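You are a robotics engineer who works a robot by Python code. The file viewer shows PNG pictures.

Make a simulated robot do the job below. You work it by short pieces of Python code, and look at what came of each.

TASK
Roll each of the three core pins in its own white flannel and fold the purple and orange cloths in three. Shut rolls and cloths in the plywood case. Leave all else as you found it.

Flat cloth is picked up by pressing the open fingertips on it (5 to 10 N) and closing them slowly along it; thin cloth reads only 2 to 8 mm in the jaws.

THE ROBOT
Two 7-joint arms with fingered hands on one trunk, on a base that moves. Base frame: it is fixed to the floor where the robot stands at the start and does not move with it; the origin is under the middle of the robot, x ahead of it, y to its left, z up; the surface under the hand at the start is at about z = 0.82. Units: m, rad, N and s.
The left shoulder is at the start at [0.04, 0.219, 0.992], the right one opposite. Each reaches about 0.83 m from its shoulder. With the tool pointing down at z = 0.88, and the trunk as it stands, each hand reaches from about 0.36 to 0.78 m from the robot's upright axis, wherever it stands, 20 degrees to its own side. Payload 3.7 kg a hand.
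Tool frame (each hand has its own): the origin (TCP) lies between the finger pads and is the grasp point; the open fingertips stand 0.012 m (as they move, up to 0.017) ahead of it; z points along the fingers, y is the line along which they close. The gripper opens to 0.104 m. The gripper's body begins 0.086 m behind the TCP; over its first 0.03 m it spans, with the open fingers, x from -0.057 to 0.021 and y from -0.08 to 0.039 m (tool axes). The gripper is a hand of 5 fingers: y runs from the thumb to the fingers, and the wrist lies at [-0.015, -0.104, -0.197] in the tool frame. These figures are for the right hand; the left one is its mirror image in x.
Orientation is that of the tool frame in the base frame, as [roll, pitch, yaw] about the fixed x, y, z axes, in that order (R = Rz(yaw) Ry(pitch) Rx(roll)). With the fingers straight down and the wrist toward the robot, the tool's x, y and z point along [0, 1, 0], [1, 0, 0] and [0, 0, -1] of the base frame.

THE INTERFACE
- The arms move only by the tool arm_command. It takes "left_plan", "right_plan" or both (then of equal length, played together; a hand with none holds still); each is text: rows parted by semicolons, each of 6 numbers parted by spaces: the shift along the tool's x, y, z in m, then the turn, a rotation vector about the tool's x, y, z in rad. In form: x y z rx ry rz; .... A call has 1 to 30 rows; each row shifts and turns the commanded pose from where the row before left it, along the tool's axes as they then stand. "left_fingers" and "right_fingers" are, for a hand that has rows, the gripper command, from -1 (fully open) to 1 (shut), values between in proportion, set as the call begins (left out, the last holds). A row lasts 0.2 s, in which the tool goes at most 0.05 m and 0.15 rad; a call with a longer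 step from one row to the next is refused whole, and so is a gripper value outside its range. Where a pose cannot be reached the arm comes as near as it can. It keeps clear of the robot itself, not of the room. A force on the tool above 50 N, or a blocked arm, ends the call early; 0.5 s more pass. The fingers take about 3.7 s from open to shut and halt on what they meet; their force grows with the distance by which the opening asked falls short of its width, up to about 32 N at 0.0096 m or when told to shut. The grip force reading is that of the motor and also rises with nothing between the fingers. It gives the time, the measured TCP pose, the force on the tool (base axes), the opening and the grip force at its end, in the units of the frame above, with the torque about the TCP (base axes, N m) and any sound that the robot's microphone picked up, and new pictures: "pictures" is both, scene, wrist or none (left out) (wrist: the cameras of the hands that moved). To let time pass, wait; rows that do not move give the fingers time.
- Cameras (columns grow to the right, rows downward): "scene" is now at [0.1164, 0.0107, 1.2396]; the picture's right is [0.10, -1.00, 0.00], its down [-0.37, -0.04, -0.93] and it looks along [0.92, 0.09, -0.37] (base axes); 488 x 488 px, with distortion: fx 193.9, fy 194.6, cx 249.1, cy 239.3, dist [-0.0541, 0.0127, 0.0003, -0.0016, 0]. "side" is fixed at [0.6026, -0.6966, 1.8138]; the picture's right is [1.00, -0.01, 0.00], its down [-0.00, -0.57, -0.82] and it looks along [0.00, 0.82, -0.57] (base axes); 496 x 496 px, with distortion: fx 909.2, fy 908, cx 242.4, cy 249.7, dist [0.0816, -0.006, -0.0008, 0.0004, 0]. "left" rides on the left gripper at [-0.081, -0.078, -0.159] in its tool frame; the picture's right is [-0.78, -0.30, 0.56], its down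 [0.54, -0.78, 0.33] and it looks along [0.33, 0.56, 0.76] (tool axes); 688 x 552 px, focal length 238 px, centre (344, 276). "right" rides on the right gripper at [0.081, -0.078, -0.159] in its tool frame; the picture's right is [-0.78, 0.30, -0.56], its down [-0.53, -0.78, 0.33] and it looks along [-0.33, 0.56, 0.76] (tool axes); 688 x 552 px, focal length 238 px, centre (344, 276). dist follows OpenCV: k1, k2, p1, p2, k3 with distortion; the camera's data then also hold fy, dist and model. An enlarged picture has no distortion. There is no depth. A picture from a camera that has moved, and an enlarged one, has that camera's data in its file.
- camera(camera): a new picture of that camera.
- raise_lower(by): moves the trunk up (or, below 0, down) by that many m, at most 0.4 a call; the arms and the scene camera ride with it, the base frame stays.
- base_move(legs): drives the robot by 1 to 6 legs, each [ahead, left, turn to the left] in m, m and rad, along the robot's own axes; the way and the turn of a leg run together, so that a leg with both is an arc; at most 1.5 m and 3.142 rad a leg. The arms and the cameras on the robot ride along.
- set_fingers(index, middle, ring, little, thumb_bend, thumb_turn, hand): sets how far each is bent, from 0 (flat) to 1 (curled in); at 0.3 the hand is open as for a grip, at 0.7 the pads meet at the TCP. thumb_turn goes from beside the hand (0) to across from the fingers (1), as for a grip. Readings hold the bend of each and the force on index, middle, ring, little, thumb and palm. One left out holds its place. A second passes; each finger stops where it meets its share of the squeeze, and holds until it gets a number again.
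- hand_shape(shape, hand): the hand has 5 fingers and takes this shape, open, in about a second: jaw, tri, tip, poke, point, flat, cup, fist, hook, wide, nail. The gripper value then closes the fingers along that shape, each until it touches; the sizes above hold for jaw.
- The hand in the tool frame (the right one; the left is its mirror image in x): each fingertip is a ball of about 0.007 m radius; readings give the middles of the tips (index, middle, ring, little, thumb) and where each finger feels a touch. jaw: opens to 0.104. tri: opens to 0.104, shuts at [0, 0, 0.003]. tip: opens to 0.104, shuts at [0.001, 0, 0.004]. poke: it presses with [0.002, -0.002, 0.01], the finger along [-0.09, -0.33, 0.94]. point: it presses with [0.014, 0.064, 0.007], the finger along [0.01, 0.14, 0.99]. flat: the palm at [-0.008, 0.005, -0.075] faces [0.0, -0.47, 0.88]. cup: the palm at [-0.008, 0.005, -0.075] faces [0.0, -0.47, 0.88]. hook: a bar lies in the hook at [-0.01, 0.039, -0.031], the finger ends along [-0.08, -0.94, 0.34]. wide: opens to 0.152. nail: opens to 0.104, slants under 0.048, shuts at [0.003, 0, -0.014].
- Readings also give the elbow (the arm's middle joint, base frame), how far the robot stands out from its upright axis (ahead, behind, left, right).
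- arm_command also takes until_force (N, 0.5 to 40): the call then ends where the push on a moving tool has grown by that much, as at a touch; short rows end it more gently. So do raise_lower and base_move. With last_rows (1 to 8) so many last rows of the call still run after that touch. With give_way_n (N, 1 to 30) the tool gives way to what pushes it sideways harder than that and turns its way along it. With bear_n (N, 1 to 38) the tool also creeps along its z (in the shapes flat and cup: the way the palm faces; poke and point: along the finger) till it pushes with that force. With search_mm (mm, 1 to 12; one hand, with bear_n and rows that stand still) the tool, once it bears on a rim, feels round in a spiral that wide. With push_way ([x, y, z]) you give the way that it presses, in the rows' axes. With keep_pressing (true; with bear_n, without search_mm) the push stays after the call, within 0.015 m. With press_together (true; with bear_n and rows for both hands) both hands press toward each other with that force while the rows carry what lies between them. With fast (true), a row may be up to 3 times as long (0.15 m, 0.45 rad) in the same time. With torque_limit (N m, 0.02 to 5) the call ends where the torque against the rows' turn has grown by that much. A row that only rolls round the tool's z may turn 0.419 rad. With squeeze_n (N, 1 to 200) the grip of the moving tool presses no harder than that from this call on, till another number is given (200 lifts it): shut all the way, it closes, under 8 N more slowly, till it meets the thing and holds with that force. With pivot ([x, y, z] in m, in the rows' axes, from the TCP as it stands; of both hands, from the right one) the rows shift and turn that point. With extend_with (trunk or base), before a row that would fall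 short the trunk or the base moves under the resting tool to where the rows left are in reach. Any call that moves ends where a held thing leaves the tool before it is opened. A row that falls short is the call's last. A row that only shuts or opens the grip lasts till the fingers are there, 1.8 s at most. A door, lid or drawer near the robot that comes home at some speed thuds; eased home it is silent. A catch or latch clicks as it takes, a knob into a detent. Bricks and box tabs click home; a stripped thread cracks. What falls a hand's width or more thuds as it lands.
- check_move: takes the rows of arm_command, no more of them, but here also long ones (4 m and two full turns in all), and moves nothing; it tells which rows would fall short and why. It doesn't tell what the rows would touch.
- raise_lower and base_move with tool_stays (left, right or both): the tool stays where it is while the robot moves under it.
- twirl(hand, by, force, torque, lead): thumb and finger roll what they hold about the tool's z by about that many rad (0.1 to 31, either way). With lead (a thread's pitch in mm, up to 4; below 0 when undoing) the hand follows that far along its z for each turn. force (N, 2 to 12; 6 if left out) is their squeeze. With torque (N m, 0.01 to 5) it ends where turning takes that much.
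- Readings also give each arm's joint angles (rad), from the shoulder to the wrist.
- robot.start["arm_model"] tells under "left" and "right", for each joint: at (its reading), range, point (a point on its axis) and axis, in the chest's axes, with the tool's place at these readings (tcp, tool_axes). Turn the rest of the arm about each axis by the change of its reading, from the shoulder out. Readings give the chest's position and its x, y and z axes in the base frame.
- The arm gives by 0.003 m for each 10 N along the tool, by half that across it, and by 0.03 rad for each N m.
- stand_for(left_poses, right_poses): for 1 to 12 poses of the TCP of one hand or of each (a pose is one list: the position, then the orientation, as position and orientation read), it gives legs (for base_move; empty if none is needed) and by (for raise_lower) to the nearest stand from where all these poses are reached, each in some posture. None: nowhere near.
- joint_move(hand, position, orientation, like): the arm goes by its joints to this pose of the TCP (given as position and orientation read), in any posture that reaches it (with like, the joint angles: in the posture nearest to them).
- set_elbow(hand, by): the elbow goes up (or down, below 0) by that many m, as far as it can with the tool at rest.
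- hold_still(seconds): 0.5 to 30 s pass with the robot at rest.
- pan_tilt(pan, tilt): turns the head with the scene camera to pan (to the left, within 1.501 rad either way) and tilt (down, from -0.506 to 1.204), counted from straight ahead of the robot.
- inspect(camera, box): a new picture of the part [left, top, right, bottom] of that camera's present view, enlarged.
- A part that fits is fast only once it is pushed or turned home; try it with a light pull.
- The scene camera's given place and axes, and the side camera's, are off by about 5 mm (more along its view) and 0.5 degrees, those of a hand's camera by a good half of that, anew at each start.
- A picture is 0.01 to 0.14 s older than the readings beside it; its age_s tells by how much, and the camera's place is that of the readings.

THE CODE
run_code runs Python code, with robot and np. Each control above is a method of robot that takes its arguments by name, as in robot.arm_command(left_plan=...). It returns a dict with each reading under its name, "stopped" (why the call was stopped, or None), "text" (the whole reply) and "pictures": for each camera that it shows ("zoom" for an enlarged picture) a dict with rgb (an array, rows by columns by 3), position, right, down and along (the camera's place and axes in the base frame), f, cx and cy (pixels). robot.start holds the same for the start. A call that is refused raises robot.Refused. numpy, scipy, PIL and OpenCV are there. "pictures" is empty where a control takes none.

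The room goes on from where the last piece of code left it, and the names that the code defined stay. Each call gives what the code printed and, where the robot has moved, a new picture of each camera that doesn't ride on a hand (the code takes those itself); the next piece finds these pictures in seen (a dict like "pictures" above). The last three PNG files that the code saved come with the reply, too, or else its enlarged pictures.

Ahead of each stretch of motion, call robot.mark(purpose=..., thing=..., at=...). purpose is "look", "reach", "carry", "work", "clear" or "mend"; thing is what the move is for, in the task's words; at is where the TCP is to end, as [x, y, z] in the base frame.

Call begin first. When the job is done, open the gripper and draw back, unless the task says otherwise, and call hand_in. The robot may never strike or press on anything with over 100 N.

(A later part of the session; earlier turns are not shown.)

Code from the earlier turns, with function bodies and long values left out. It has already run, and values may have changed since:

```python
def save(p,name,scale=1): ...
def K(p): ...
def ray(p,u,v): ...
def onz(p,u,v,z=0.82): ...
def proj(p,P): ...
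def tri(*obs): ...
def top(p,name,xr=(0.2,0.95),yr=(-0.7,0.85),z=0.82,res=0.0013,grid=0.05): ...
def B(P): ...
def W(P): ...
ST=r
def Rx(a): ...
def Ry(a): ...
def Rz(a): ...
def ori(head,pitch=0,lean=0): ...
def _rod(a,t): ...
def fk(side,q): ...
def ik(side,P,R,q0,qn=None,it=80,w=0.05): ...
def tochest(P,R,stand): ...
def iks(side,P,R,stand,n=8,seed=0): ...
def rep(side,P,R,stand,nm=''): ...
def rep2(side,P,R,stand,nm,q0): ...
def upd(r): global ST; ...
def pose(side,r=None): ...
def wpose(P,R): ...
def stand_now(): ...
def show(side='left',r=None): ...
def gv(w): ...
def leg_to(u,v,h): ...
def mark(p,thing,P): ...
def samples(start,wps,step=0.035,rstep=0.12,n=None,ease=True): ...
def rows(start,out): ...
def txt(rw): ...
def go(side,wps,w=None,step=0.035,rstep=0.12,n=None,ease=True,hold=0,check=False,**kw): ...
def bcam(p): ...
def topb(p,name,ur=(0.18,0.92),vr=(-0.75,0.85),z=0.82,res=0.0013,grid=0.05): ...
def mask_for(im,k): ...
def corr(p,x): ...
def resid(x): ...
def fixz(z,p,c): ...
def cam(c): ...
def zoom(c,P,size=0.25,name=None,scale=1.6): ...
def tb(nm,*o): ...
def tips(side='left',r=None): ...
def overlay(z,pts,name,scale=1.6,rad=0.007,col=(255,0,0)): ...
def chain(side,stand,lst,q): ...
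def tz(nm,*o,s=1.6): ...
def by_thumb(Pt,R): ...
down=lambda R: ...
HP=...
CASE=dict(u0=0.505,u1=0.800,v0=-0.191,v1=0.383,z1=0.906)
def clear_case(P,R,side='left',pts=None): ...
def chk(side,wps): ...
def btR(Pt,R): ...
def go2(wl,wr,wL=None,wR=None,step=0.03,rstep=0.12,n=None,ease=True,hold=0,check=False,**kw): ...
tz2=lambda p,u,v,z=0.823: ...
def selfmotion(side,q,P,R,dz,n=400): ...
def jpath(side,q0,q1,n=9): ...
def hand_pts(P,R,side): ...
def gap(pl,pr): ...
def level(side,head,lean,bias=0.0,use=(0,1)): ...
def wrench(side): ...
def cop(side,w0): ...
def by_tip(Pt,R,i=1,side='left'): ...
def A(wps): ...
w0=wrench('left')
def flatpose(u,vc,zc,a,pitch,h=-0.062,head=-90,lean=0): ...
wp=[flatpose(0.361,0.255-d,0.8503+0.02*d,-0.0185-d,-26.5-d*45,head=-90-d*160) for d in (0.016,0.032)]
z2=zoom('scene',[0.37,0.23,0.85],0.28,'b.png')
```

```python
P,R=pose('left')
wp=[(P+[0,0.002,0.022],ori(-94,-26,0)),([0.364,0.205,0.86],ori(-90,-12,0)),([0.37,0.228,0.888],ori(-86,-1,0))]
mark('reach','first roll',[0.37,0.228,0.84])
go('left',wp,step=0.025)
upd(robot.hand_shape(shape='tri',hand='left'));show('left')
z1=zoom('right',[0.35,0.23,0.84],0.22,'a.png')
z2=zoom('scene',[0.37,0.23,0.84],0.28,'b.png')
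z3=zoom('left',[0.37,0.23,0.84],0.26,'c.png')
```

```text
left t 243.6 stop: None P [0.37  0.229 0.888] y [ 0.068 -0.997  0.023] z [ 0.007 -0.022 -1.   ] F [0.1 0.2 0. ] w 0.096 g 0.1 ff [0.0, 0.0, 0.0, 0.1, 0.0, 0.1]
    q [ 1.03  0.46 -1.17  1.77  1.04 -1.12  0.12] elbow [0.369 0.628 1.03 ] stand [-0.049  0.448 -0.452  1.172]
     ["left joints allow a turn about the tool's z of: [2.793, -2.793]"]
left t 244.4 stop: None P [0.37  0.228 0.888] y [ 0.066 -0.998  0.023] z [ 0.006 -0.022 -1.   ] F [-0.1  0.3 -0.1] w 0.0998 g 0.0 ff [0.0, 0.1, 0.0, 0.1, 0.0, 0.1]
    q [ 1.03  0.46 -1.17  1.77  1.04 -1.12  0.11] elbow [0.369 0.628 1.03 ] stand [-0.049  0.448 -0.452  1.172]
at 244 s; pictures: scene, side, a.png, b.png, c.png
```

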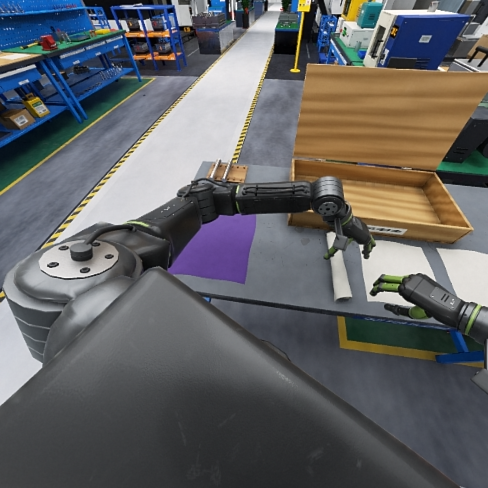

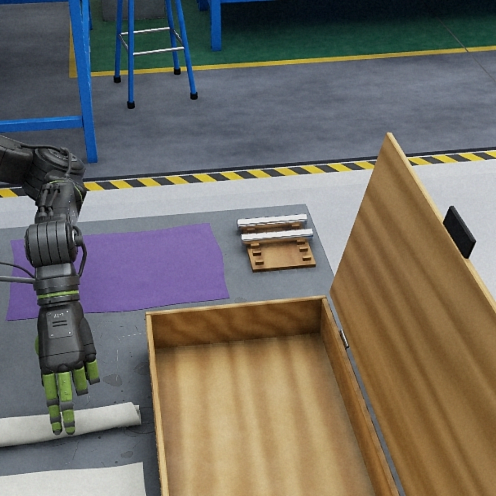

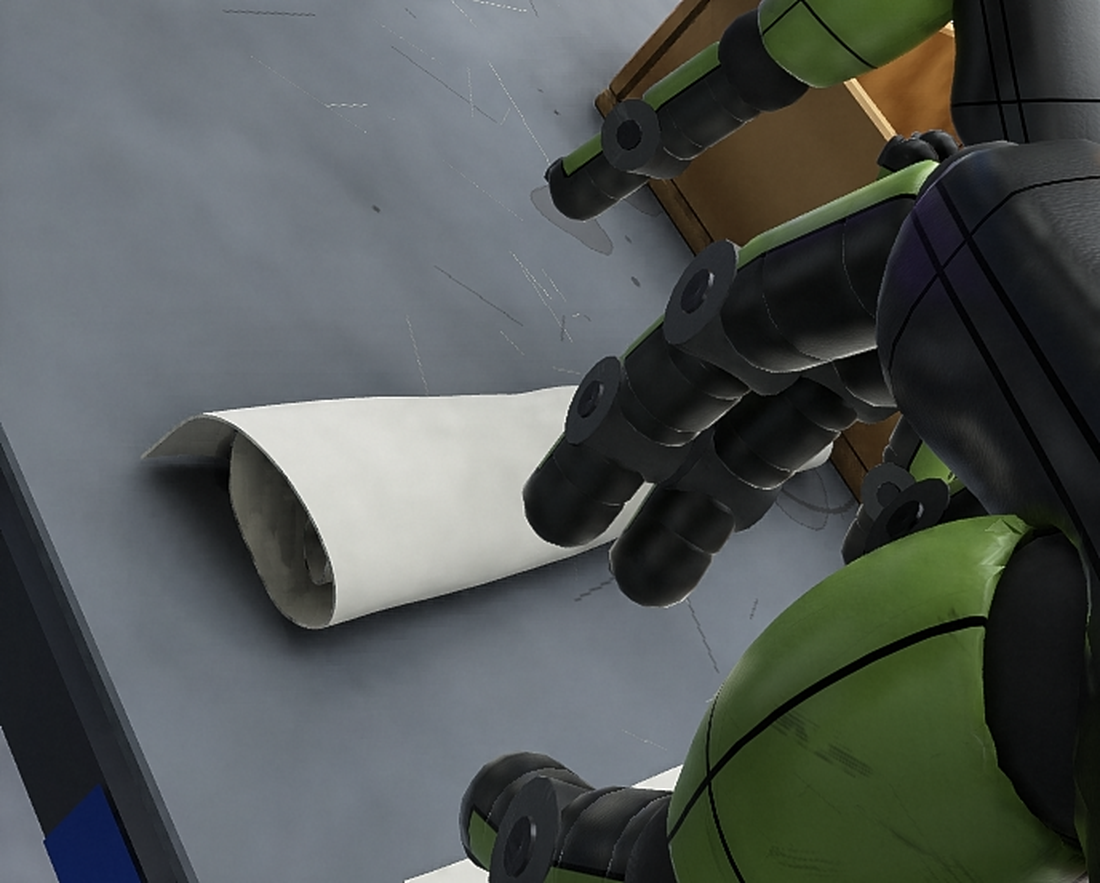

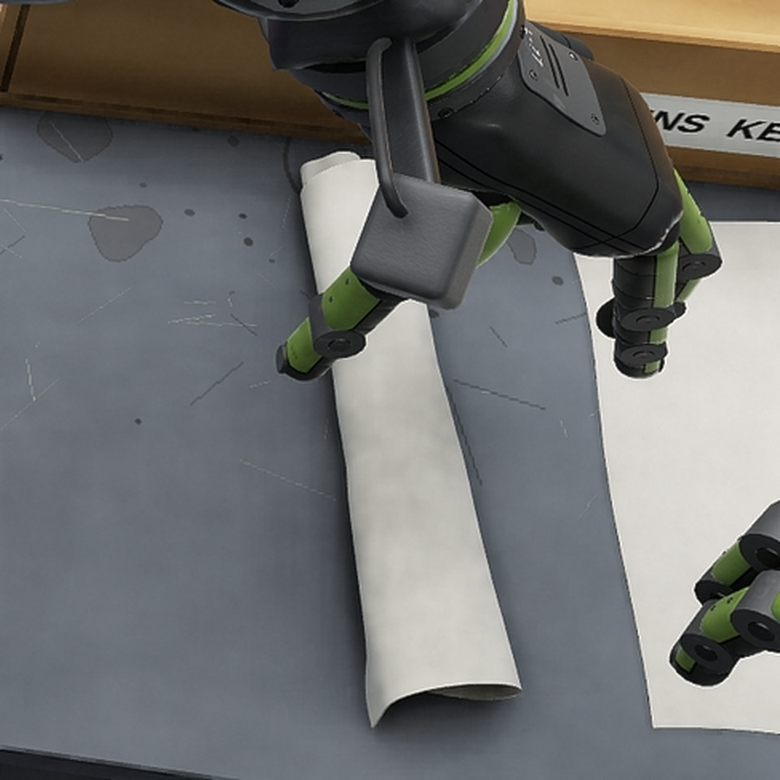

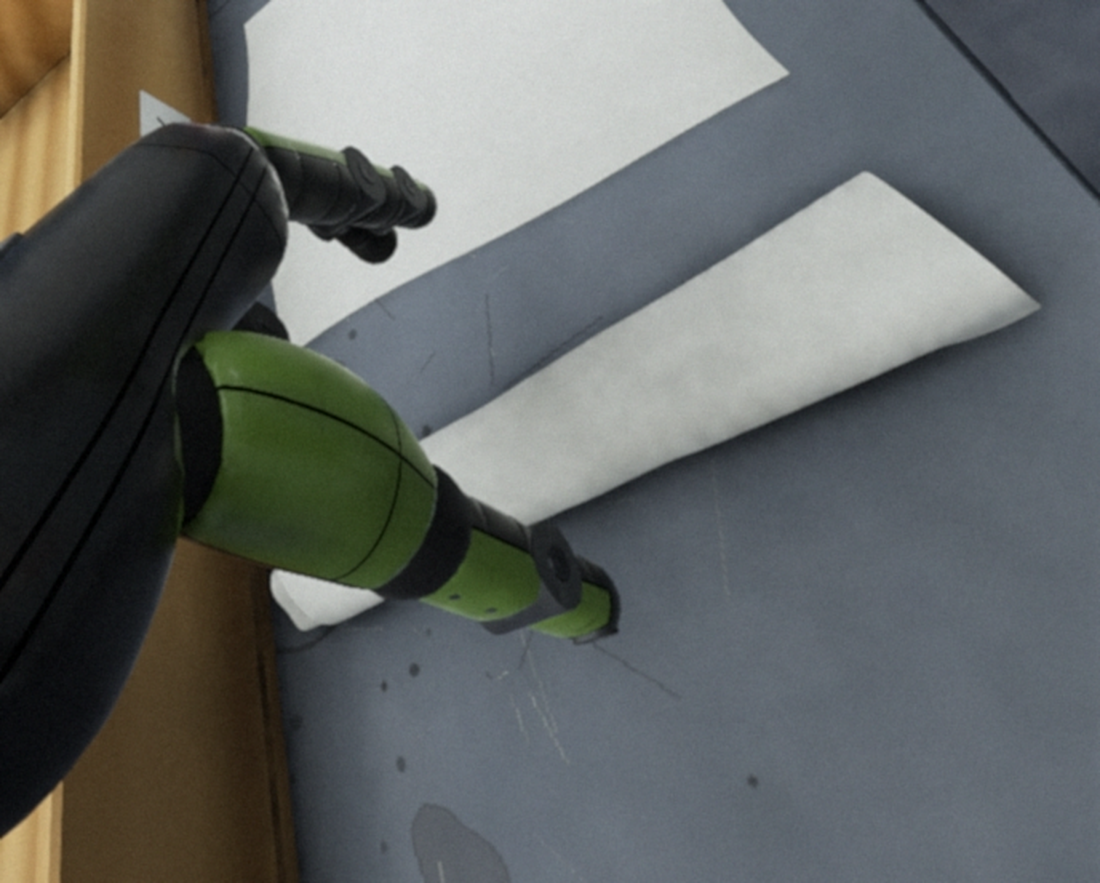

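```python
for nm,(x,y),zz in [('back near',(362,620),0.838),('front near',(503,620),0.838),('back',(347,490),0.838),('front',(469,490),0.838),('back',(335,400),0.838),('front',(447,400),0.838),('back far',(305,225),0.838),('end near',(440,686),0.852),('end far',(335,153),0.845)]:
    print(nm,B(onz(z2,x/1.6,y/1.6,zz)).round(3))
print(HP['tri'].round(3),CASE)
def in_case(P,R,side='left',pts=None):
    h=(HP['tri'] if pts is None else pts).copy()
    if side=='right': h[:,0]*=-1
    X=np.array(P)+h[:,:3]@R.T;t=0.011;out=[]
    u0,u1,v0,v1,z1=CASE['u0'],CASE['u1'],CASE['v0'],CASE['v1'],CASE['z1']
    for lo,hi in [([u0,v0,.8],[u0+t,v1,z1]),([u1-t,v0,.8],[u1,v1,z1]),([u0,v0,.8],[u1,v0+t,z1]),([u0,v1-t,.8],[u1,v1,z1])]:
        d=np.maximum(np.maximum(np.array(lo)-X,X-np.array(hi)),0);out.append(round(float((np.linalg.norm(d,axis=1)-h[:,3]).min()),3))
    nl=np.array([-np.cos(np.radians(15.5)),0,np.sin(np.radians(15.5))])
    out.append(round(float(((X-[0.795,0,0.906])@nl-h[:,3]).min()),3))
    return dict(zip(['front','back','right','left','lid'],out))
for v in (0.33,0.31,0.29):
    for p in (0,15): print(v,p,in_case([0.655,v,0.847],ori(-90,p,0)))
q=np.array(ST['left_joint angles'])
for v in (0.32,0.26,0.2):
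  for p in (0,15): rep2('left',np.array([0.655,v,0.847]),ori(-90,p,0),(0.06,0.497,-0.594,1.172),'%s %s'%(v,p),q)
```

```text
back near [0.278 0.248 0.838]
front near [0.285 0.201 0.838]
back [0.327 0.249 0.838]
front [0.334 0.205 0.838]
back [0.364 0.25  0.838]
front [0.37  0.208 0.838]
back far [0.444 0.254 0.838]
end near [0.253 0.231 0.852]
end far [0.478 0.241 0.845]
[[-0.009  0.02   0.004  0.009]
 [ 0.009  0.02   0.004  0.009]
 [ 0.    -0.02   0.003  0.009]
 [-0.012  0.038 -0.025  0.011]
 [ 0.012  0.045 -0.03   0.011]
 [ 0.028  0.025 -0.03   0.011]
 [ 0.046  0.018 -0.04   0.011]
 [ 0.028  0.    -0.033  0.011]
 [ 0.046  0.    -0.042  0.011]
 [ 0.046  0.025 -0.075  0.012]
 [ 0.012  0.03  -0.075  0.012]
 [ 0.045 -0.03  -0.11   0.014]
 [-0.01  -0.03  -0.11   0.014]
 [ 0.    -0.052 -0.06   0.017]
 [ 0.015 -0.068 -0.15   0.04 ]
 [ 0.015 -0.104 -0.197  0.045]
 [-0.006  0.022 -0.078  0.017]
 [-0.006  0.    -0.095  0.017]
 [-0.006 -0.022 -0.11   0.017]
 [ 0.018  0.022 -0.078  0.017]
 [ 0.018  0.    -0.095  0.017]
 [ 0.018 -0.022 -0.11   0.017]
 [ 0.042  0.022 -0.078  0.017]
 [ 0.042  0.    -0.095  0.017]
 [ 0.042 -0.022 -0.11   0.017]
 [ 0.    -0.042 -0.126  0.02 ]
 [ 0.03  -0.042 -0.126  0.02 ]
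 [-0.02  -0.085 -0.175  0.012]
 [-0.045 -0.085 -0.172  0.012]
 [-0.065 -0.085 -0.17   0.014]
 [-0.086 -0.086 -0.17   0.022]] {'u0': 0.505, 'u1': 0.8, 'v0': -0.191, 'v1': 0.383, 'z1': 0.906}
0.33 0 {'front': 0.105, 'back': 0.077, 'right': 0.454, 'left': -0.016, 'lid': 0.075}
0.33 15 {'front': 0.116, 'back': 0.076, 'right': 0.448, 'left': -0.003, 'lid': 0.073}
0.31 0 {'front': 0.102, 'back': 0.077, 'right': 0.434, 'left': -0.007, 'lid': 0.075}
0.31 15 {'front': 0.116, 'back': 0.076, 'right': 0.428, 'left': 0.013, 'lid': 0.073}
0.29 0 {'front': 0.101, 'back': 0.077, 'right': 0.414, 'left': 0.013, 'lid': 0.075}
0.29 15 {'front': 0.116, 'back': 0.076, 'right': 0.408, 'left': 0.032, 'lid': 0.073}
  0.32 0       [ 1.02  0.62 -1.    1.2   1.45 -1.06 -0.63] err 0.000 elbow [0.5  0.67 1.04]
  0.32 15      [ 1.15  0.49 -1.09  1.05  1.31 -1.28 -0.54] err 0.000 elbow [0.51 0.62 1.06]
  0.26 0       [ 1.09  0.44 -1.02  0.99  1.4  -1.06 -0.64] err 0.000 elbow [0.5  0.61 1.05]
  0.26 15      [ 1.22  0.27 -1.08  0.75  1.28 -1.25 -0.61] err 0.000 elbow [0.5  0.55 1.07]
  0.2 0        [ 1.18  0.22 -1.03  0.67  1.41 -1.03 -0.74] err 0.000 elbow [0.49 0.53 1.06]
  0.2 15       [ 1.39 -0.13 -1.06  0.05  1.34 -1.15 -0.93] err 0.031 elbow [0.44 0.43 1.13]
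at 244 s; pictures: none, as the robot has not moved
```

```python
Rg=ori(-87.5,-1,0)
go('left',[([0.371,0.229,0.862],Rg)],w=0.06,n=7)
go('left',[([0.371,0.229,0.845],Rg)],n=3,ease=False)
go('left',[([0.371,0.229,0.833],Rg)],n=3,ease=False,until_force=2.5)
P,_=pose('left')
go('left',[([0.371,0.230,P[2]+0.001],Rg)],n=2,ease=False,hold=6,w=0.0,squeeze_n=14)
print(np.array(ST['left_fingertips']).round(4))
z1=zoom('right',[0.35,0.23,0.84],0.22,'a.png')
z2=zoom('scene',[0.37,0.23,0.84],0.28,'b.png')
z3=zoom('left',[0.37,0.23,0.84],0.22,'c.png')
```

```text
left t 246.4 stop: None P [0.371 0.229 0.862] y [ 0.041 -0.999  0.011] z [-0.007 -0.011 -1.   ] F [-0.  -0.1  0.2] w 0.0604 g 0.0 ff [0.0, 0.0, 0.0, 0.0, 0.0, 0.1]
    q [ 1.    0.46 -1.19  1.71  1.06 -1.08  0.04] elbow [0.364 0.628 1.02 ] stand [-0.049  0.448 -0.452  1.172]
     ["left joints allow a turn about the tool's z of: [2.793, -1.571]"]
left t 247.6 stop: None P [0.37  0.23  0.845] y [ 0.044 -0.999  0.018] z [ 0.003 -0.017 -1.   ] F [ 0.2  0.2 -0.1] w 0.0604 g 0.0 ff [0.0, 0.0, 0.0, 0.0, 0.0, 0.0]
    q [ 0.97  0.46 -1.2   1.7   1.02 -1.04  0.04] elbow [0.359 0.631 1.012] stand [-0.049  0.448 -0.452  1.172]
     ["left joints allow a turn about the tool's z of: [2.793, -2.967]"]
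left t 248.9 stop: stopped in row 3 (left hand): the force on the tool changed by as much as was asked; the commanded pose now lies on the row's line, as far along as the tool got P [0.371 0.229 0.836] y [ 0.044 -0.999  0.018] z [ 0.003 -0.017 -1.   ] F [0.1 0.2 0.9] w 0.0607 g 0.1 ff [0.0, 0.0, 0.0, 0.0, 0.6, 0.0]
    q [ 0.96  0.45 -1.2   1.69  1.01 -1.02  0.03] elbow [0.357 0.63  1.009] stand [-0.049  0.448 -0.452  1.172]
     ["left joints allow a turn about the tool's z of: [2.618, -1.745]", "stopped in row 3 (left hand): the force on the tool changed by as much as was asked; the commanded pose now lies on the row's line, as far along as the tool got"]
left t 250.9 stop: None P [0.371 0.229 0.838] y [ 0.043 -0.999  0.02 ] z [ 0.003 -0.019 -1.   ] F [-0.4 -0.8  0.7] w 0.0127 g 0.1 ff [0.1, 0.0, 0.0, 0.0, 0.1, 0.0]
    q [ 0.96  0.46 -1.2   1.69  1.01 -1.02  0.03] elbow [0.357 0.631 1.009] stand [-0.049  0.448 -0.452  1.172]
     ["left joints allow a turn about the tool's z of: [2.793, -1.745]"]
[[-0.009  0.012  0.004]
 [ 0.008  0.012  0.005]
 [ 0.025 -0.007 -0.056]
 [ 0.037 -0.008 -0.061]
 [ 0.    -0.025  0.004]]
at 251 s; pictures: scene, side, a.png, b.png, c.png
```

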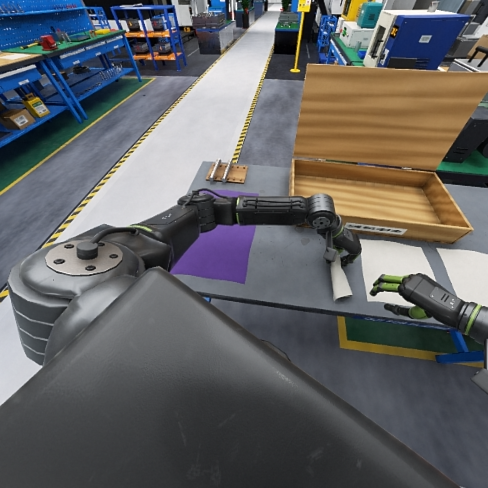

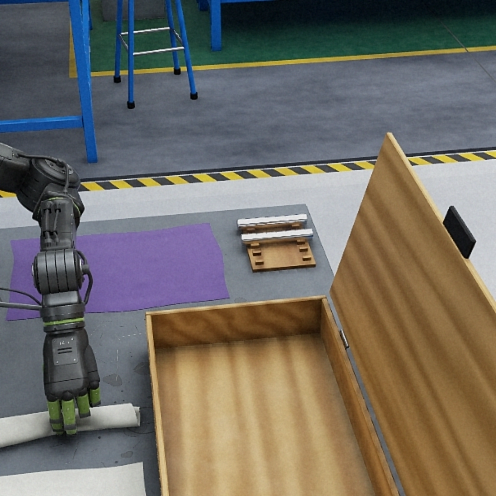

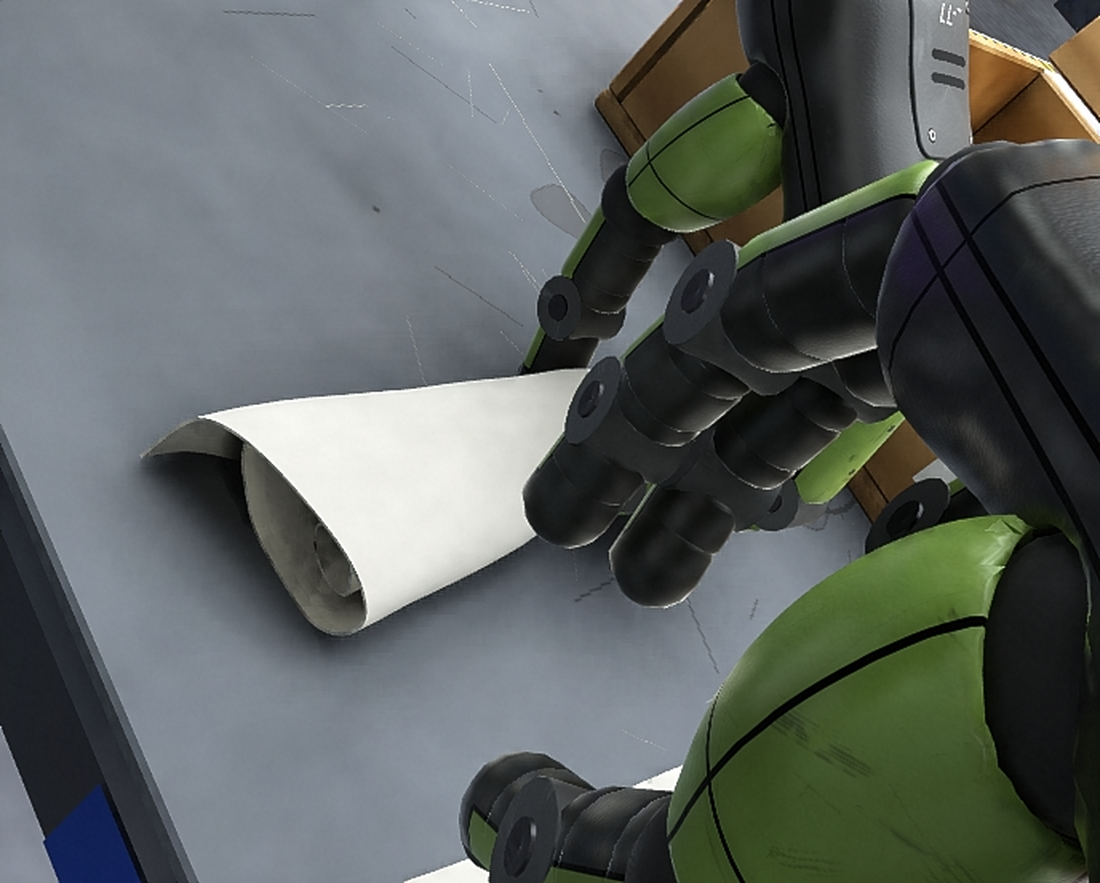

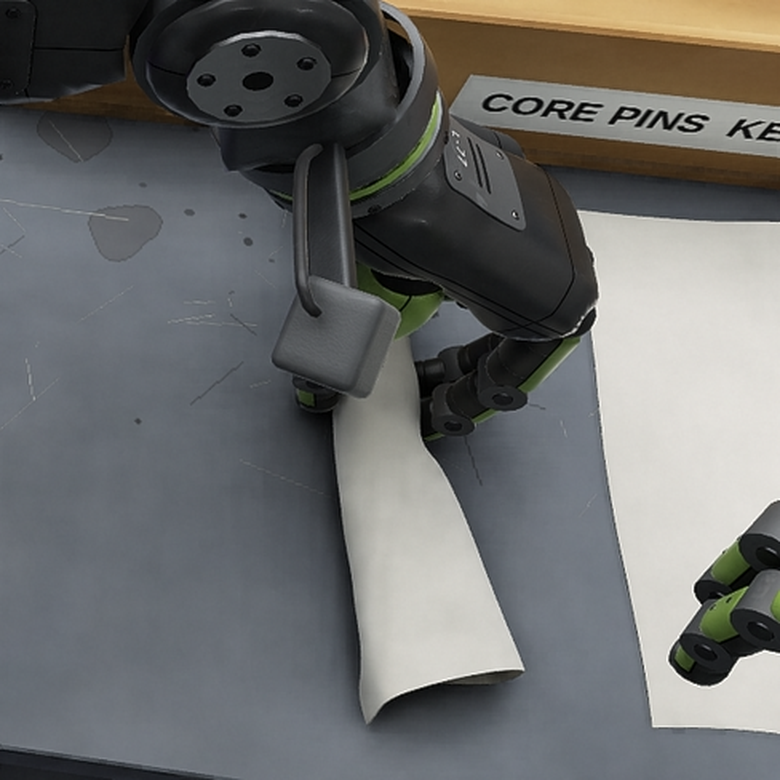

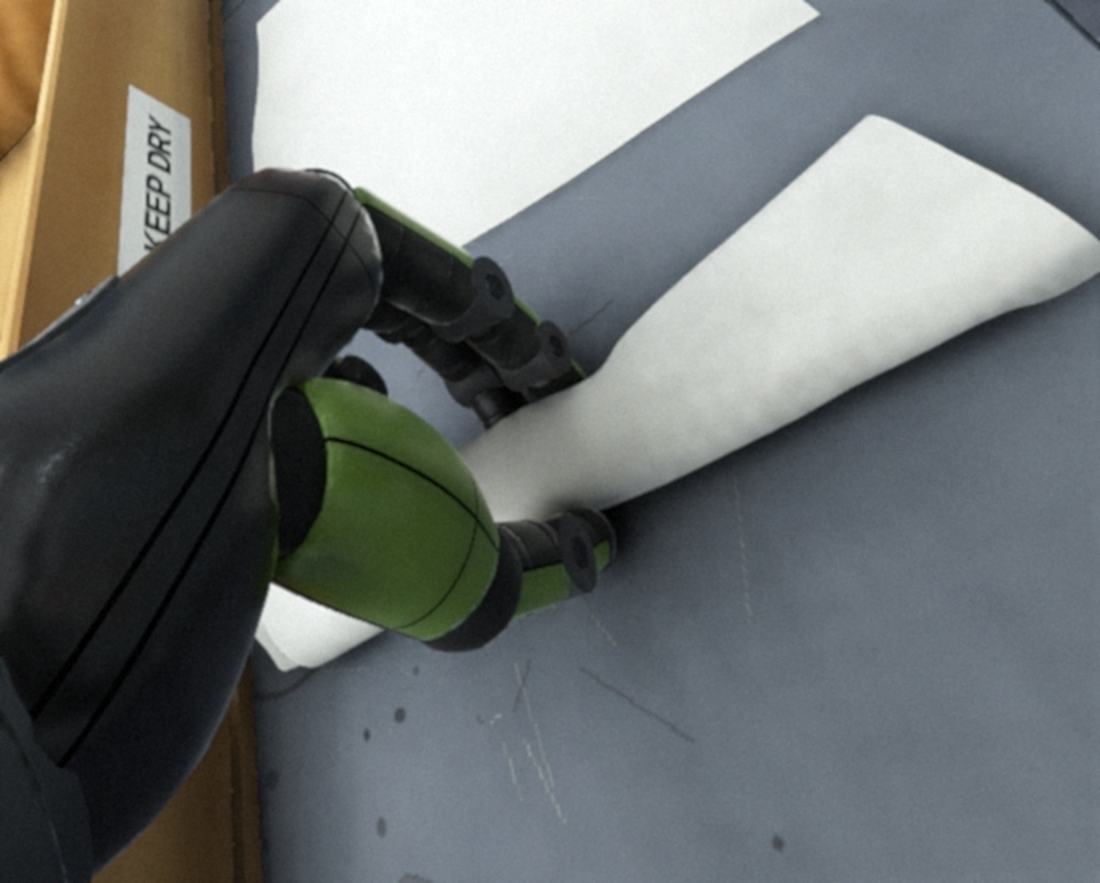

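```python
go('left',[],hold=3)
print(np.array(ST['left_fingertips']).round(4))
```

```text
left t 252.5 stop: None P [0.371 0.23  0.837] y [ 0.045 -0.999  0.02 ] z [ 0.003 -0.019 -1.   ] F [-0.3 -0.2  0.2] w 0.0112 g 14.0 ff [0.1, 0.1, 0.0, 0.0, 0.9, 0.0]
    q [ 0.96  0.46 -1.2   1.69  1.01 -1.02  0.03] elbow [0.357 0.632 1.009] stand [-0.049  0.448 -0.452  1.172]
     ["left joints allow a turn about the tool's z of: [2.793, -1.745]"]
[[-0.009  0.011  0.005]
 [ 0.008  0.012  0.005]
 [ 0.026 -0.005 -0.064]
 [ 0.037 -0.006 -0.07 ]
 [ 0.001 -0.024  0.004]]
at 253 s; pictures: scene, side
```

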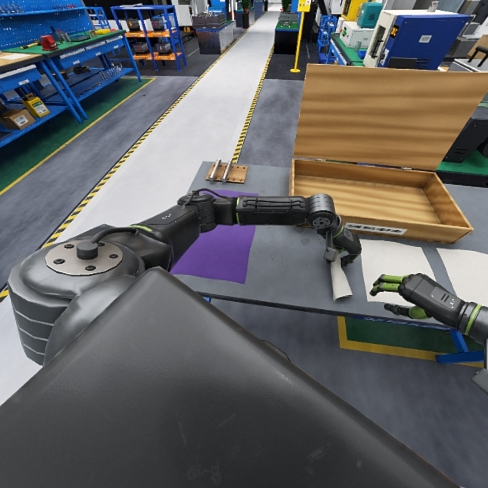

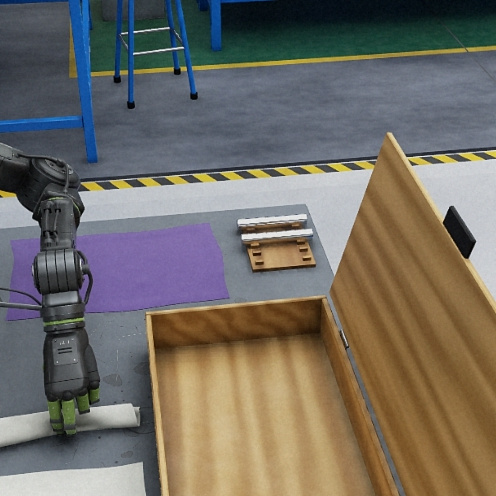

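```python
mark('carry','first roll',[0.655,0.30,0.85])
go('left',[([0.371,0.234,0.866],Rg)],n=4,ease=False)
print(wrench('left'))
z1=zoom('right',[0.35,0.23,0.86],0.22,'a.png')
z3=zoom('left',[0.37,0.23,0.86],0.22,'c.png')
```

```text
left t 253.8 stop: None P [0.371 0.235 0.866] y [ 0.044 -0.999  0.018] z [-0.004 -0.018 -1.   ] F [ 0.1  0.4 -4.2] w 0.0112 g 14.2 ff [0.1, 0.0, 0.0, 0.0, 0.7, 0.1]
    q [ 0.99  0.48 -1.17  1.74  1.05 -1.08  0.05] elbow [0.364 0.635 1.02 ] stand [-0.049  0.448 -0.452  1.172]
     ["left joints allow a turn about the tool's z of: [2.793, -1.571]"]
(array([ 0.058,  0.396, -4.2  ]), array([-0.062, -0.011,  0.02 ]))
at 255 s; pictures: scene, side, a.png, c.png
```

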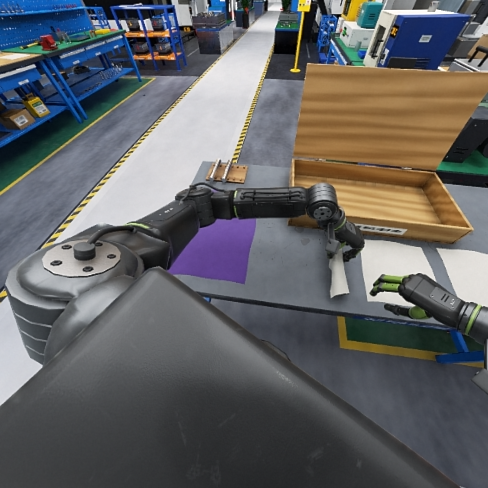

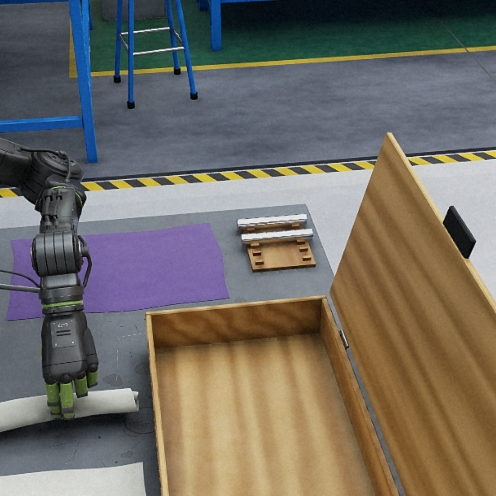

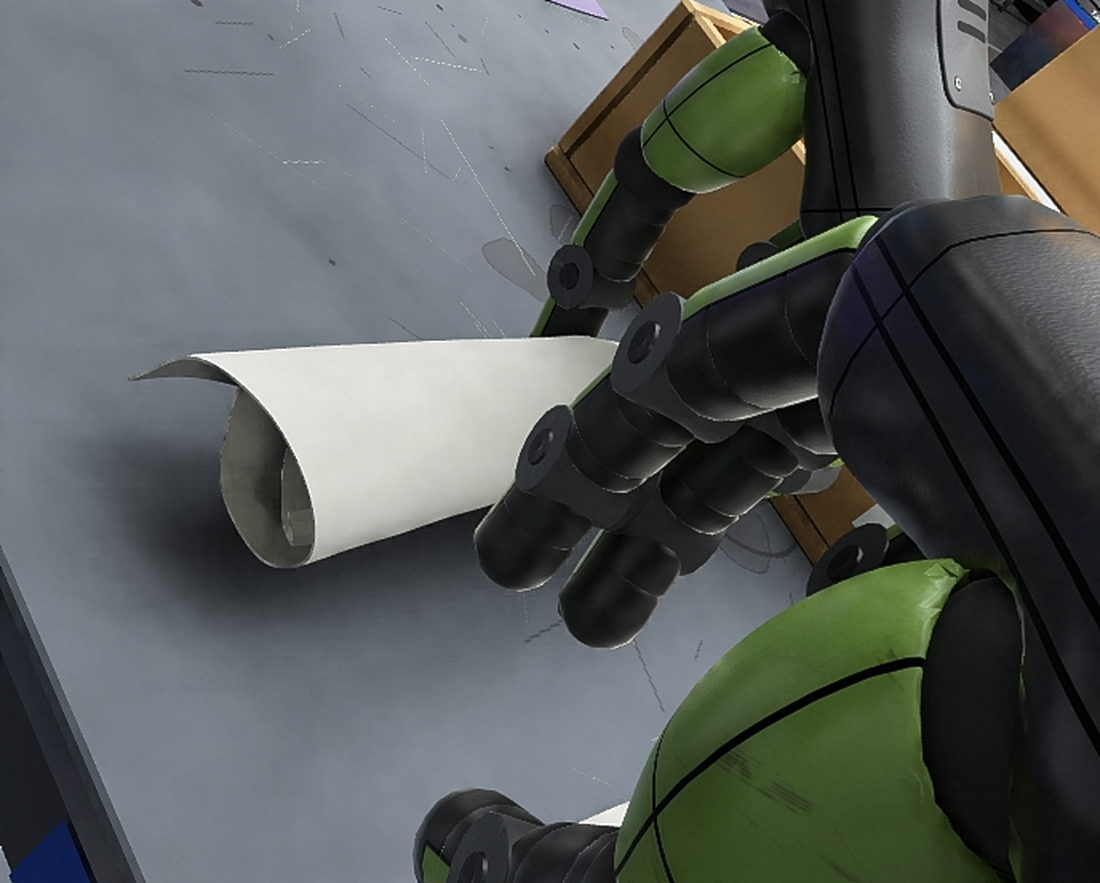

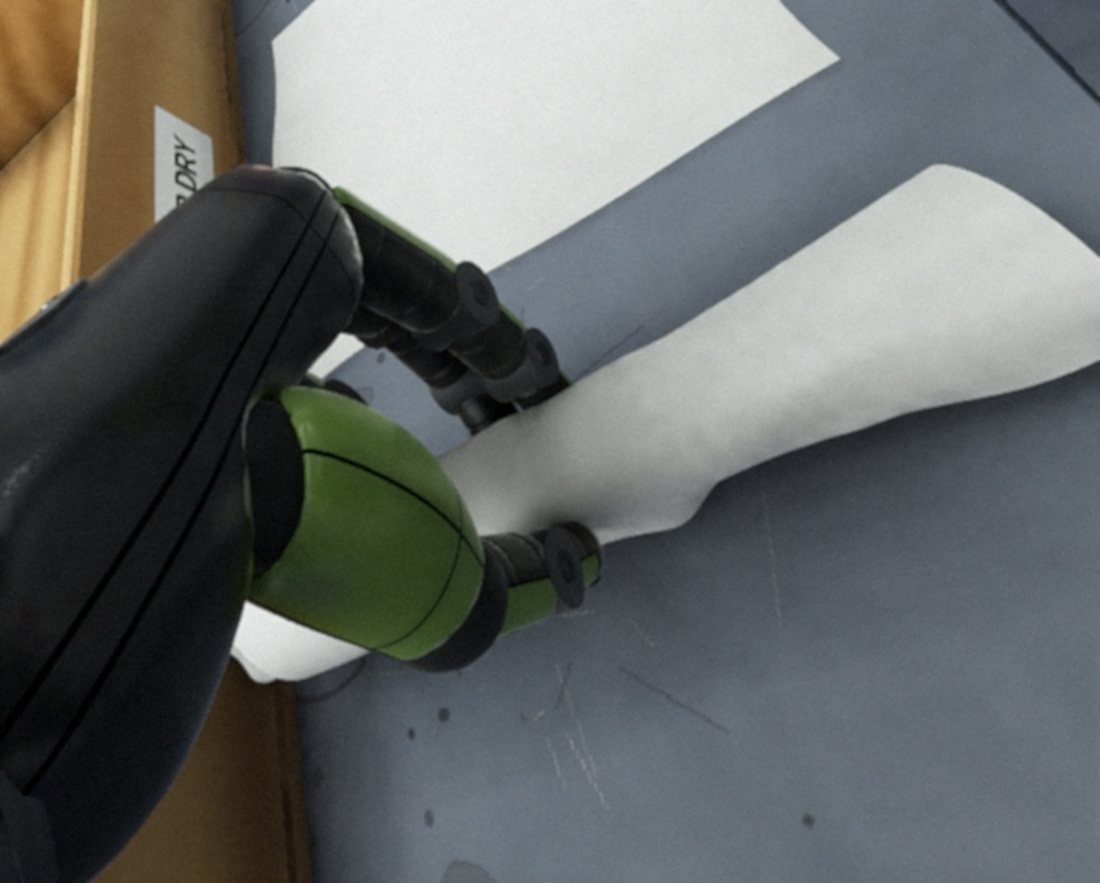

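```python
go('left',[([0.375,0.262,0.915],ori(-86,0,0)),([0.43,0.285,0.965],ori(-80,2,0))],step=0.025)
upd(robot.base_move(legs=[leg_to(0.06,0.497,-0.594)]));show('left');show('right')
print(in_case([0.655,0.285,0.846],ori(-90,6,0)))
wp=A([([0.60,0.27,0.96],ori(-90,4,0)),([0.652,0.268,0.935],ori(-90,6,0)),([0.655,0.27,0.885],ori(-90,6,0))])
print(chk('left',wp))
```

```text
left t 257.0 stop: None P [0.43  0.286 0.966] y [ 0.173 -0.984 -0.037] z [-0.004  0.036 -0.999] F [ 0.1  0.3 -4.3] w 0.0112 g 14.3 ff [0.0, 0.1, 0.0, 0.1, 0.8, 0.0]
    q [ 1.17  0.59 -1.04  1.77  1.23 -1.3   0.1 ] elbow [0.386 0.661 1.075] stand [-0.049  0.448 -0.452  1.172]
     ["left joints allow a turn about the tool's z of: [2.793, -3.316]"]
left t 259.0 stop: None P [0.514 0.269 0.965] y [ 0.035 -0.999 -0.037] z [-0.001  0.037 -0.999] F [ 0.3 -0.  -4. ] w 0.0112 g 14.1 ff [0.3, 0.1, 0.1, 0.0, 0.5, 0.0]
    q [ 1.17  0.59 -1.04  1.77  1.23 -1.3   0.1 ] elbow [0.521 0.646 1.075] stand [ 0.064  0.495 -0.595  1.172]
right t 259.0 stop: None P [0.309 0.171 0.901] y [0.75  0.563 0.347] z [ 0.275  0.213 -0.938] F [0.3 1.4 0.1] w 0.0309 g 0.1 ff [0.1, 0.0, 0.1, 0.1, 0.0, 0.1]
    q [ 0.56  1.12 -0.82  2.11  1.69 -0.71 -0.66] elbow [-0.107  0.01   1.052] stand [ 0.064  0.495 -0.595  1.172]
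{'front': 0.107, 'back': 0.076, 'right': 0.406, 'left': 0.025, 'lid': 0.074}
every row is in reach
at 260 s; pictures: scene, side
```

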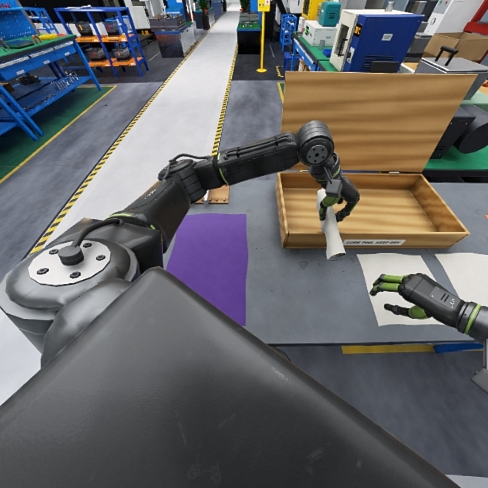

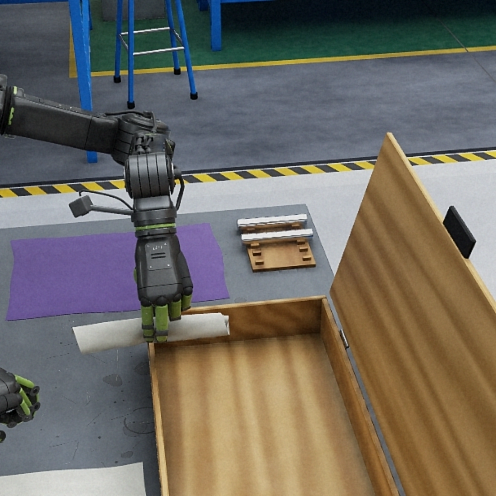

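```python
wp=A([([0.61,0.268,0.96],ori(-89,4,0)),([0.657,0.268,0.935],ori(-90,6,0)),([0.659,0.269,0.875],ori(-90,6,0))])
go('left',wp,step=0.025)
z1=zoom('side',[0.655,0.28,0.87],0.34,'a.png')
z2=zoom('scene',[0.655,0.28,0.87],0.34,'b.png')
z3=zoom('left',[0.64,0.28,0.86],0.26,'c.png')
```

```text
left t 265.1 stop: None P [0.658 0.268 0.875] y [ 0.003 -0.995 -0.099] z [ 0.002  0.099 -0.995] F [ 0.1  0.5 -4.4] w 0.0112 g 14.2 ff [0.2, 0.1, 0.0, 0.0, 0.5, 0.0]
    q [ 1.16  0.44 -1.02  1.04  1.33 -1.19 -0.55] elbow [0.512 0.601 1.063] stand [ 0.064  0.495 -0.595  1.172]
     ["left joints allow a turn about the tool's z of: [0.524, -2.443]"]
at 267 s; pictures: scene, side, a.png, b.png, c.png
```

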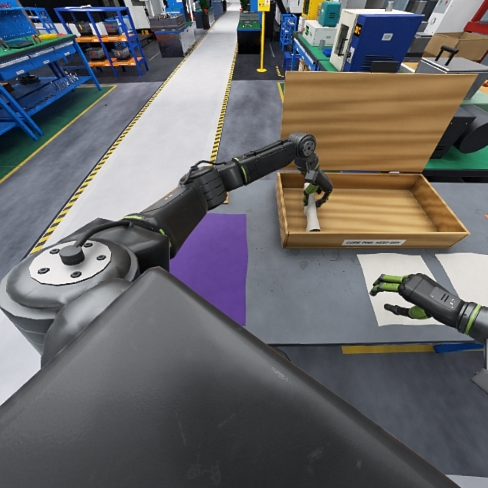

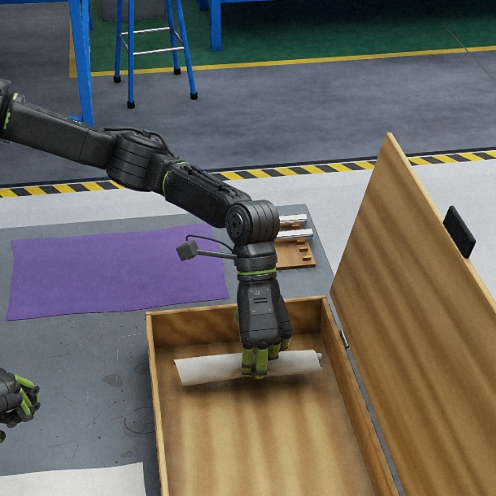

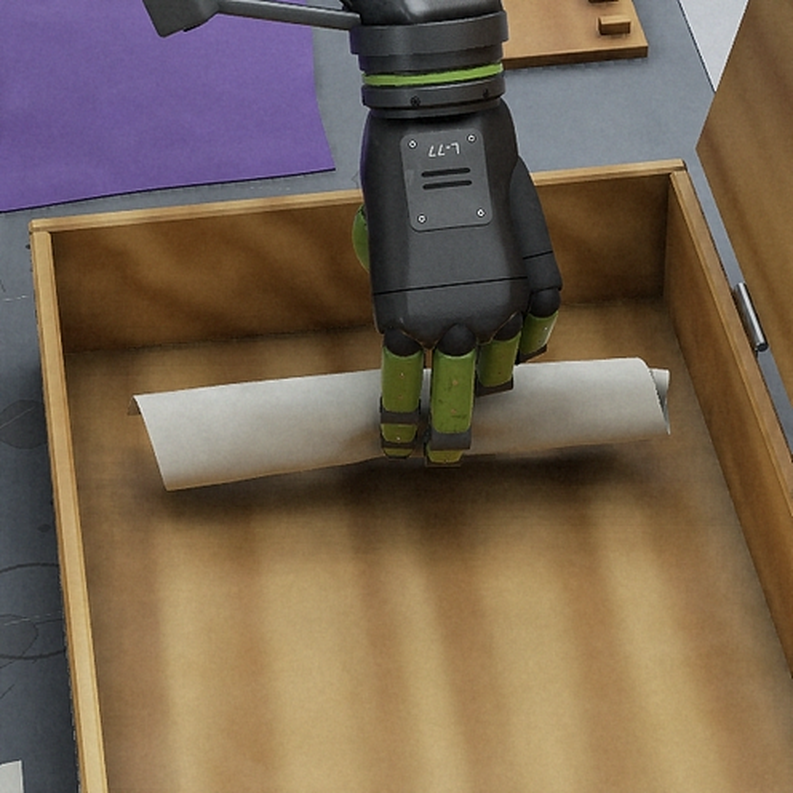

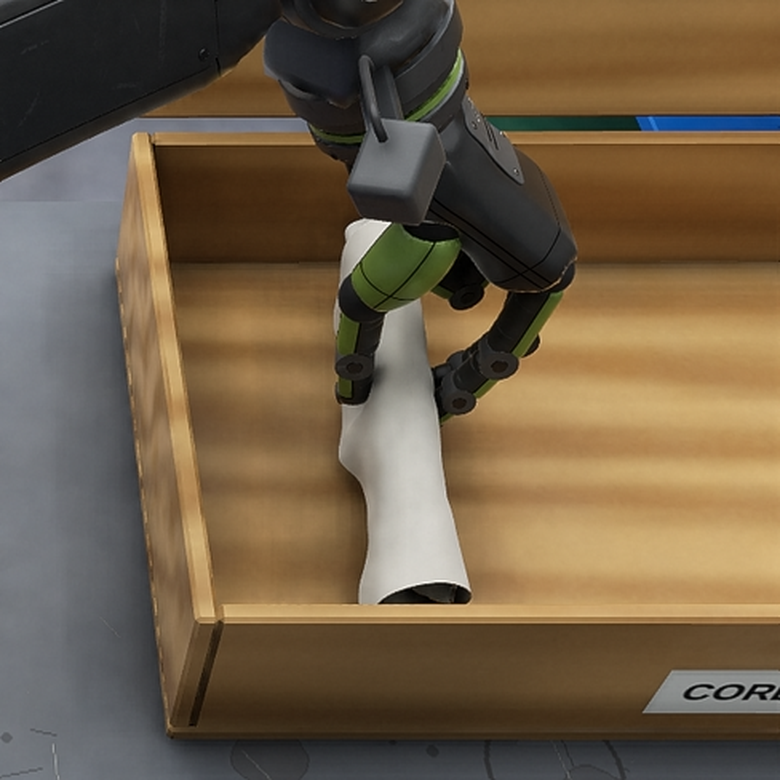

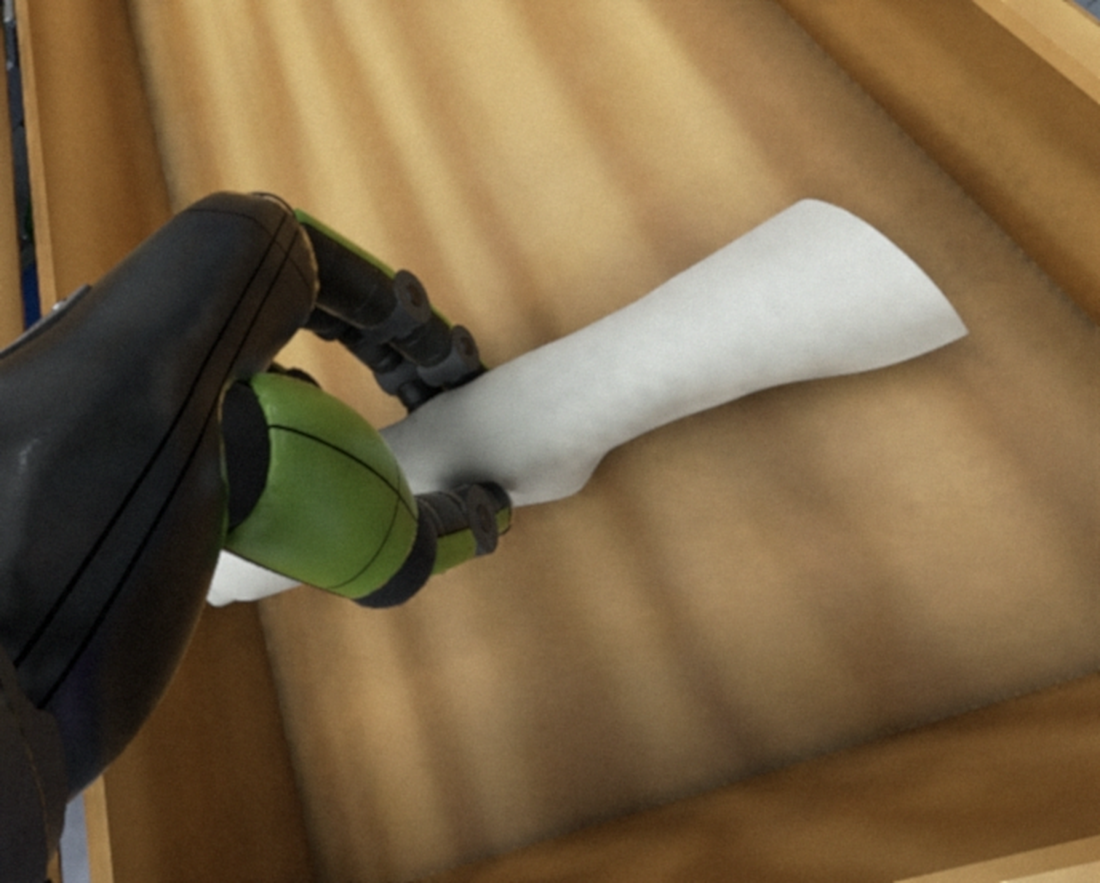

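```python
Rp=ori(-90,4,0)
go('left',[([0.659,0.272,0.857],ori(-90,6,0)),([0.659,0.292,0.849],Rp),([0.659,0.297,0.838],Rp)],step=0.005,until_force=3)
z2=zoom('scene',[0.655,0.29,0.85],0.26,'b.png')
z3=zoom('left',[0.64,0.29,0.85],0.24,'c.png')
```

```text
left t 269.9 stop: stopped in row 11 (left hand): the force on the tool changed by as much as was asked; the commanded pose now lies on the row's line, as far along as the tool got P [0.659 0.294 0.849] y [-0.002 -0.997 -0.079] z [-0.002  0.079 -0.997] F [-0.3 -0.4 -3.1] w 0.0112 g 14.4 ff [0.0, 0.1, 0.1, 0.0, 0.6, 0.0]
    q [ 1.09  0.52 -1.02  1.1   1.37 -1.14 -0.58] elbow [0.51 0.63 1.05] stand [ 0.064  0.495 -0.595  1.172]
     ["left joints allow a turn about the tool's z of: [0.524, -2.618]", "stopped in row 11 (left hand): the force on the tool changed by as much as was asked; the commanded pose now lies on the row's line, as far along as the tool got"]
at 271 s; pictures: scene, side, b.png, c.png
```

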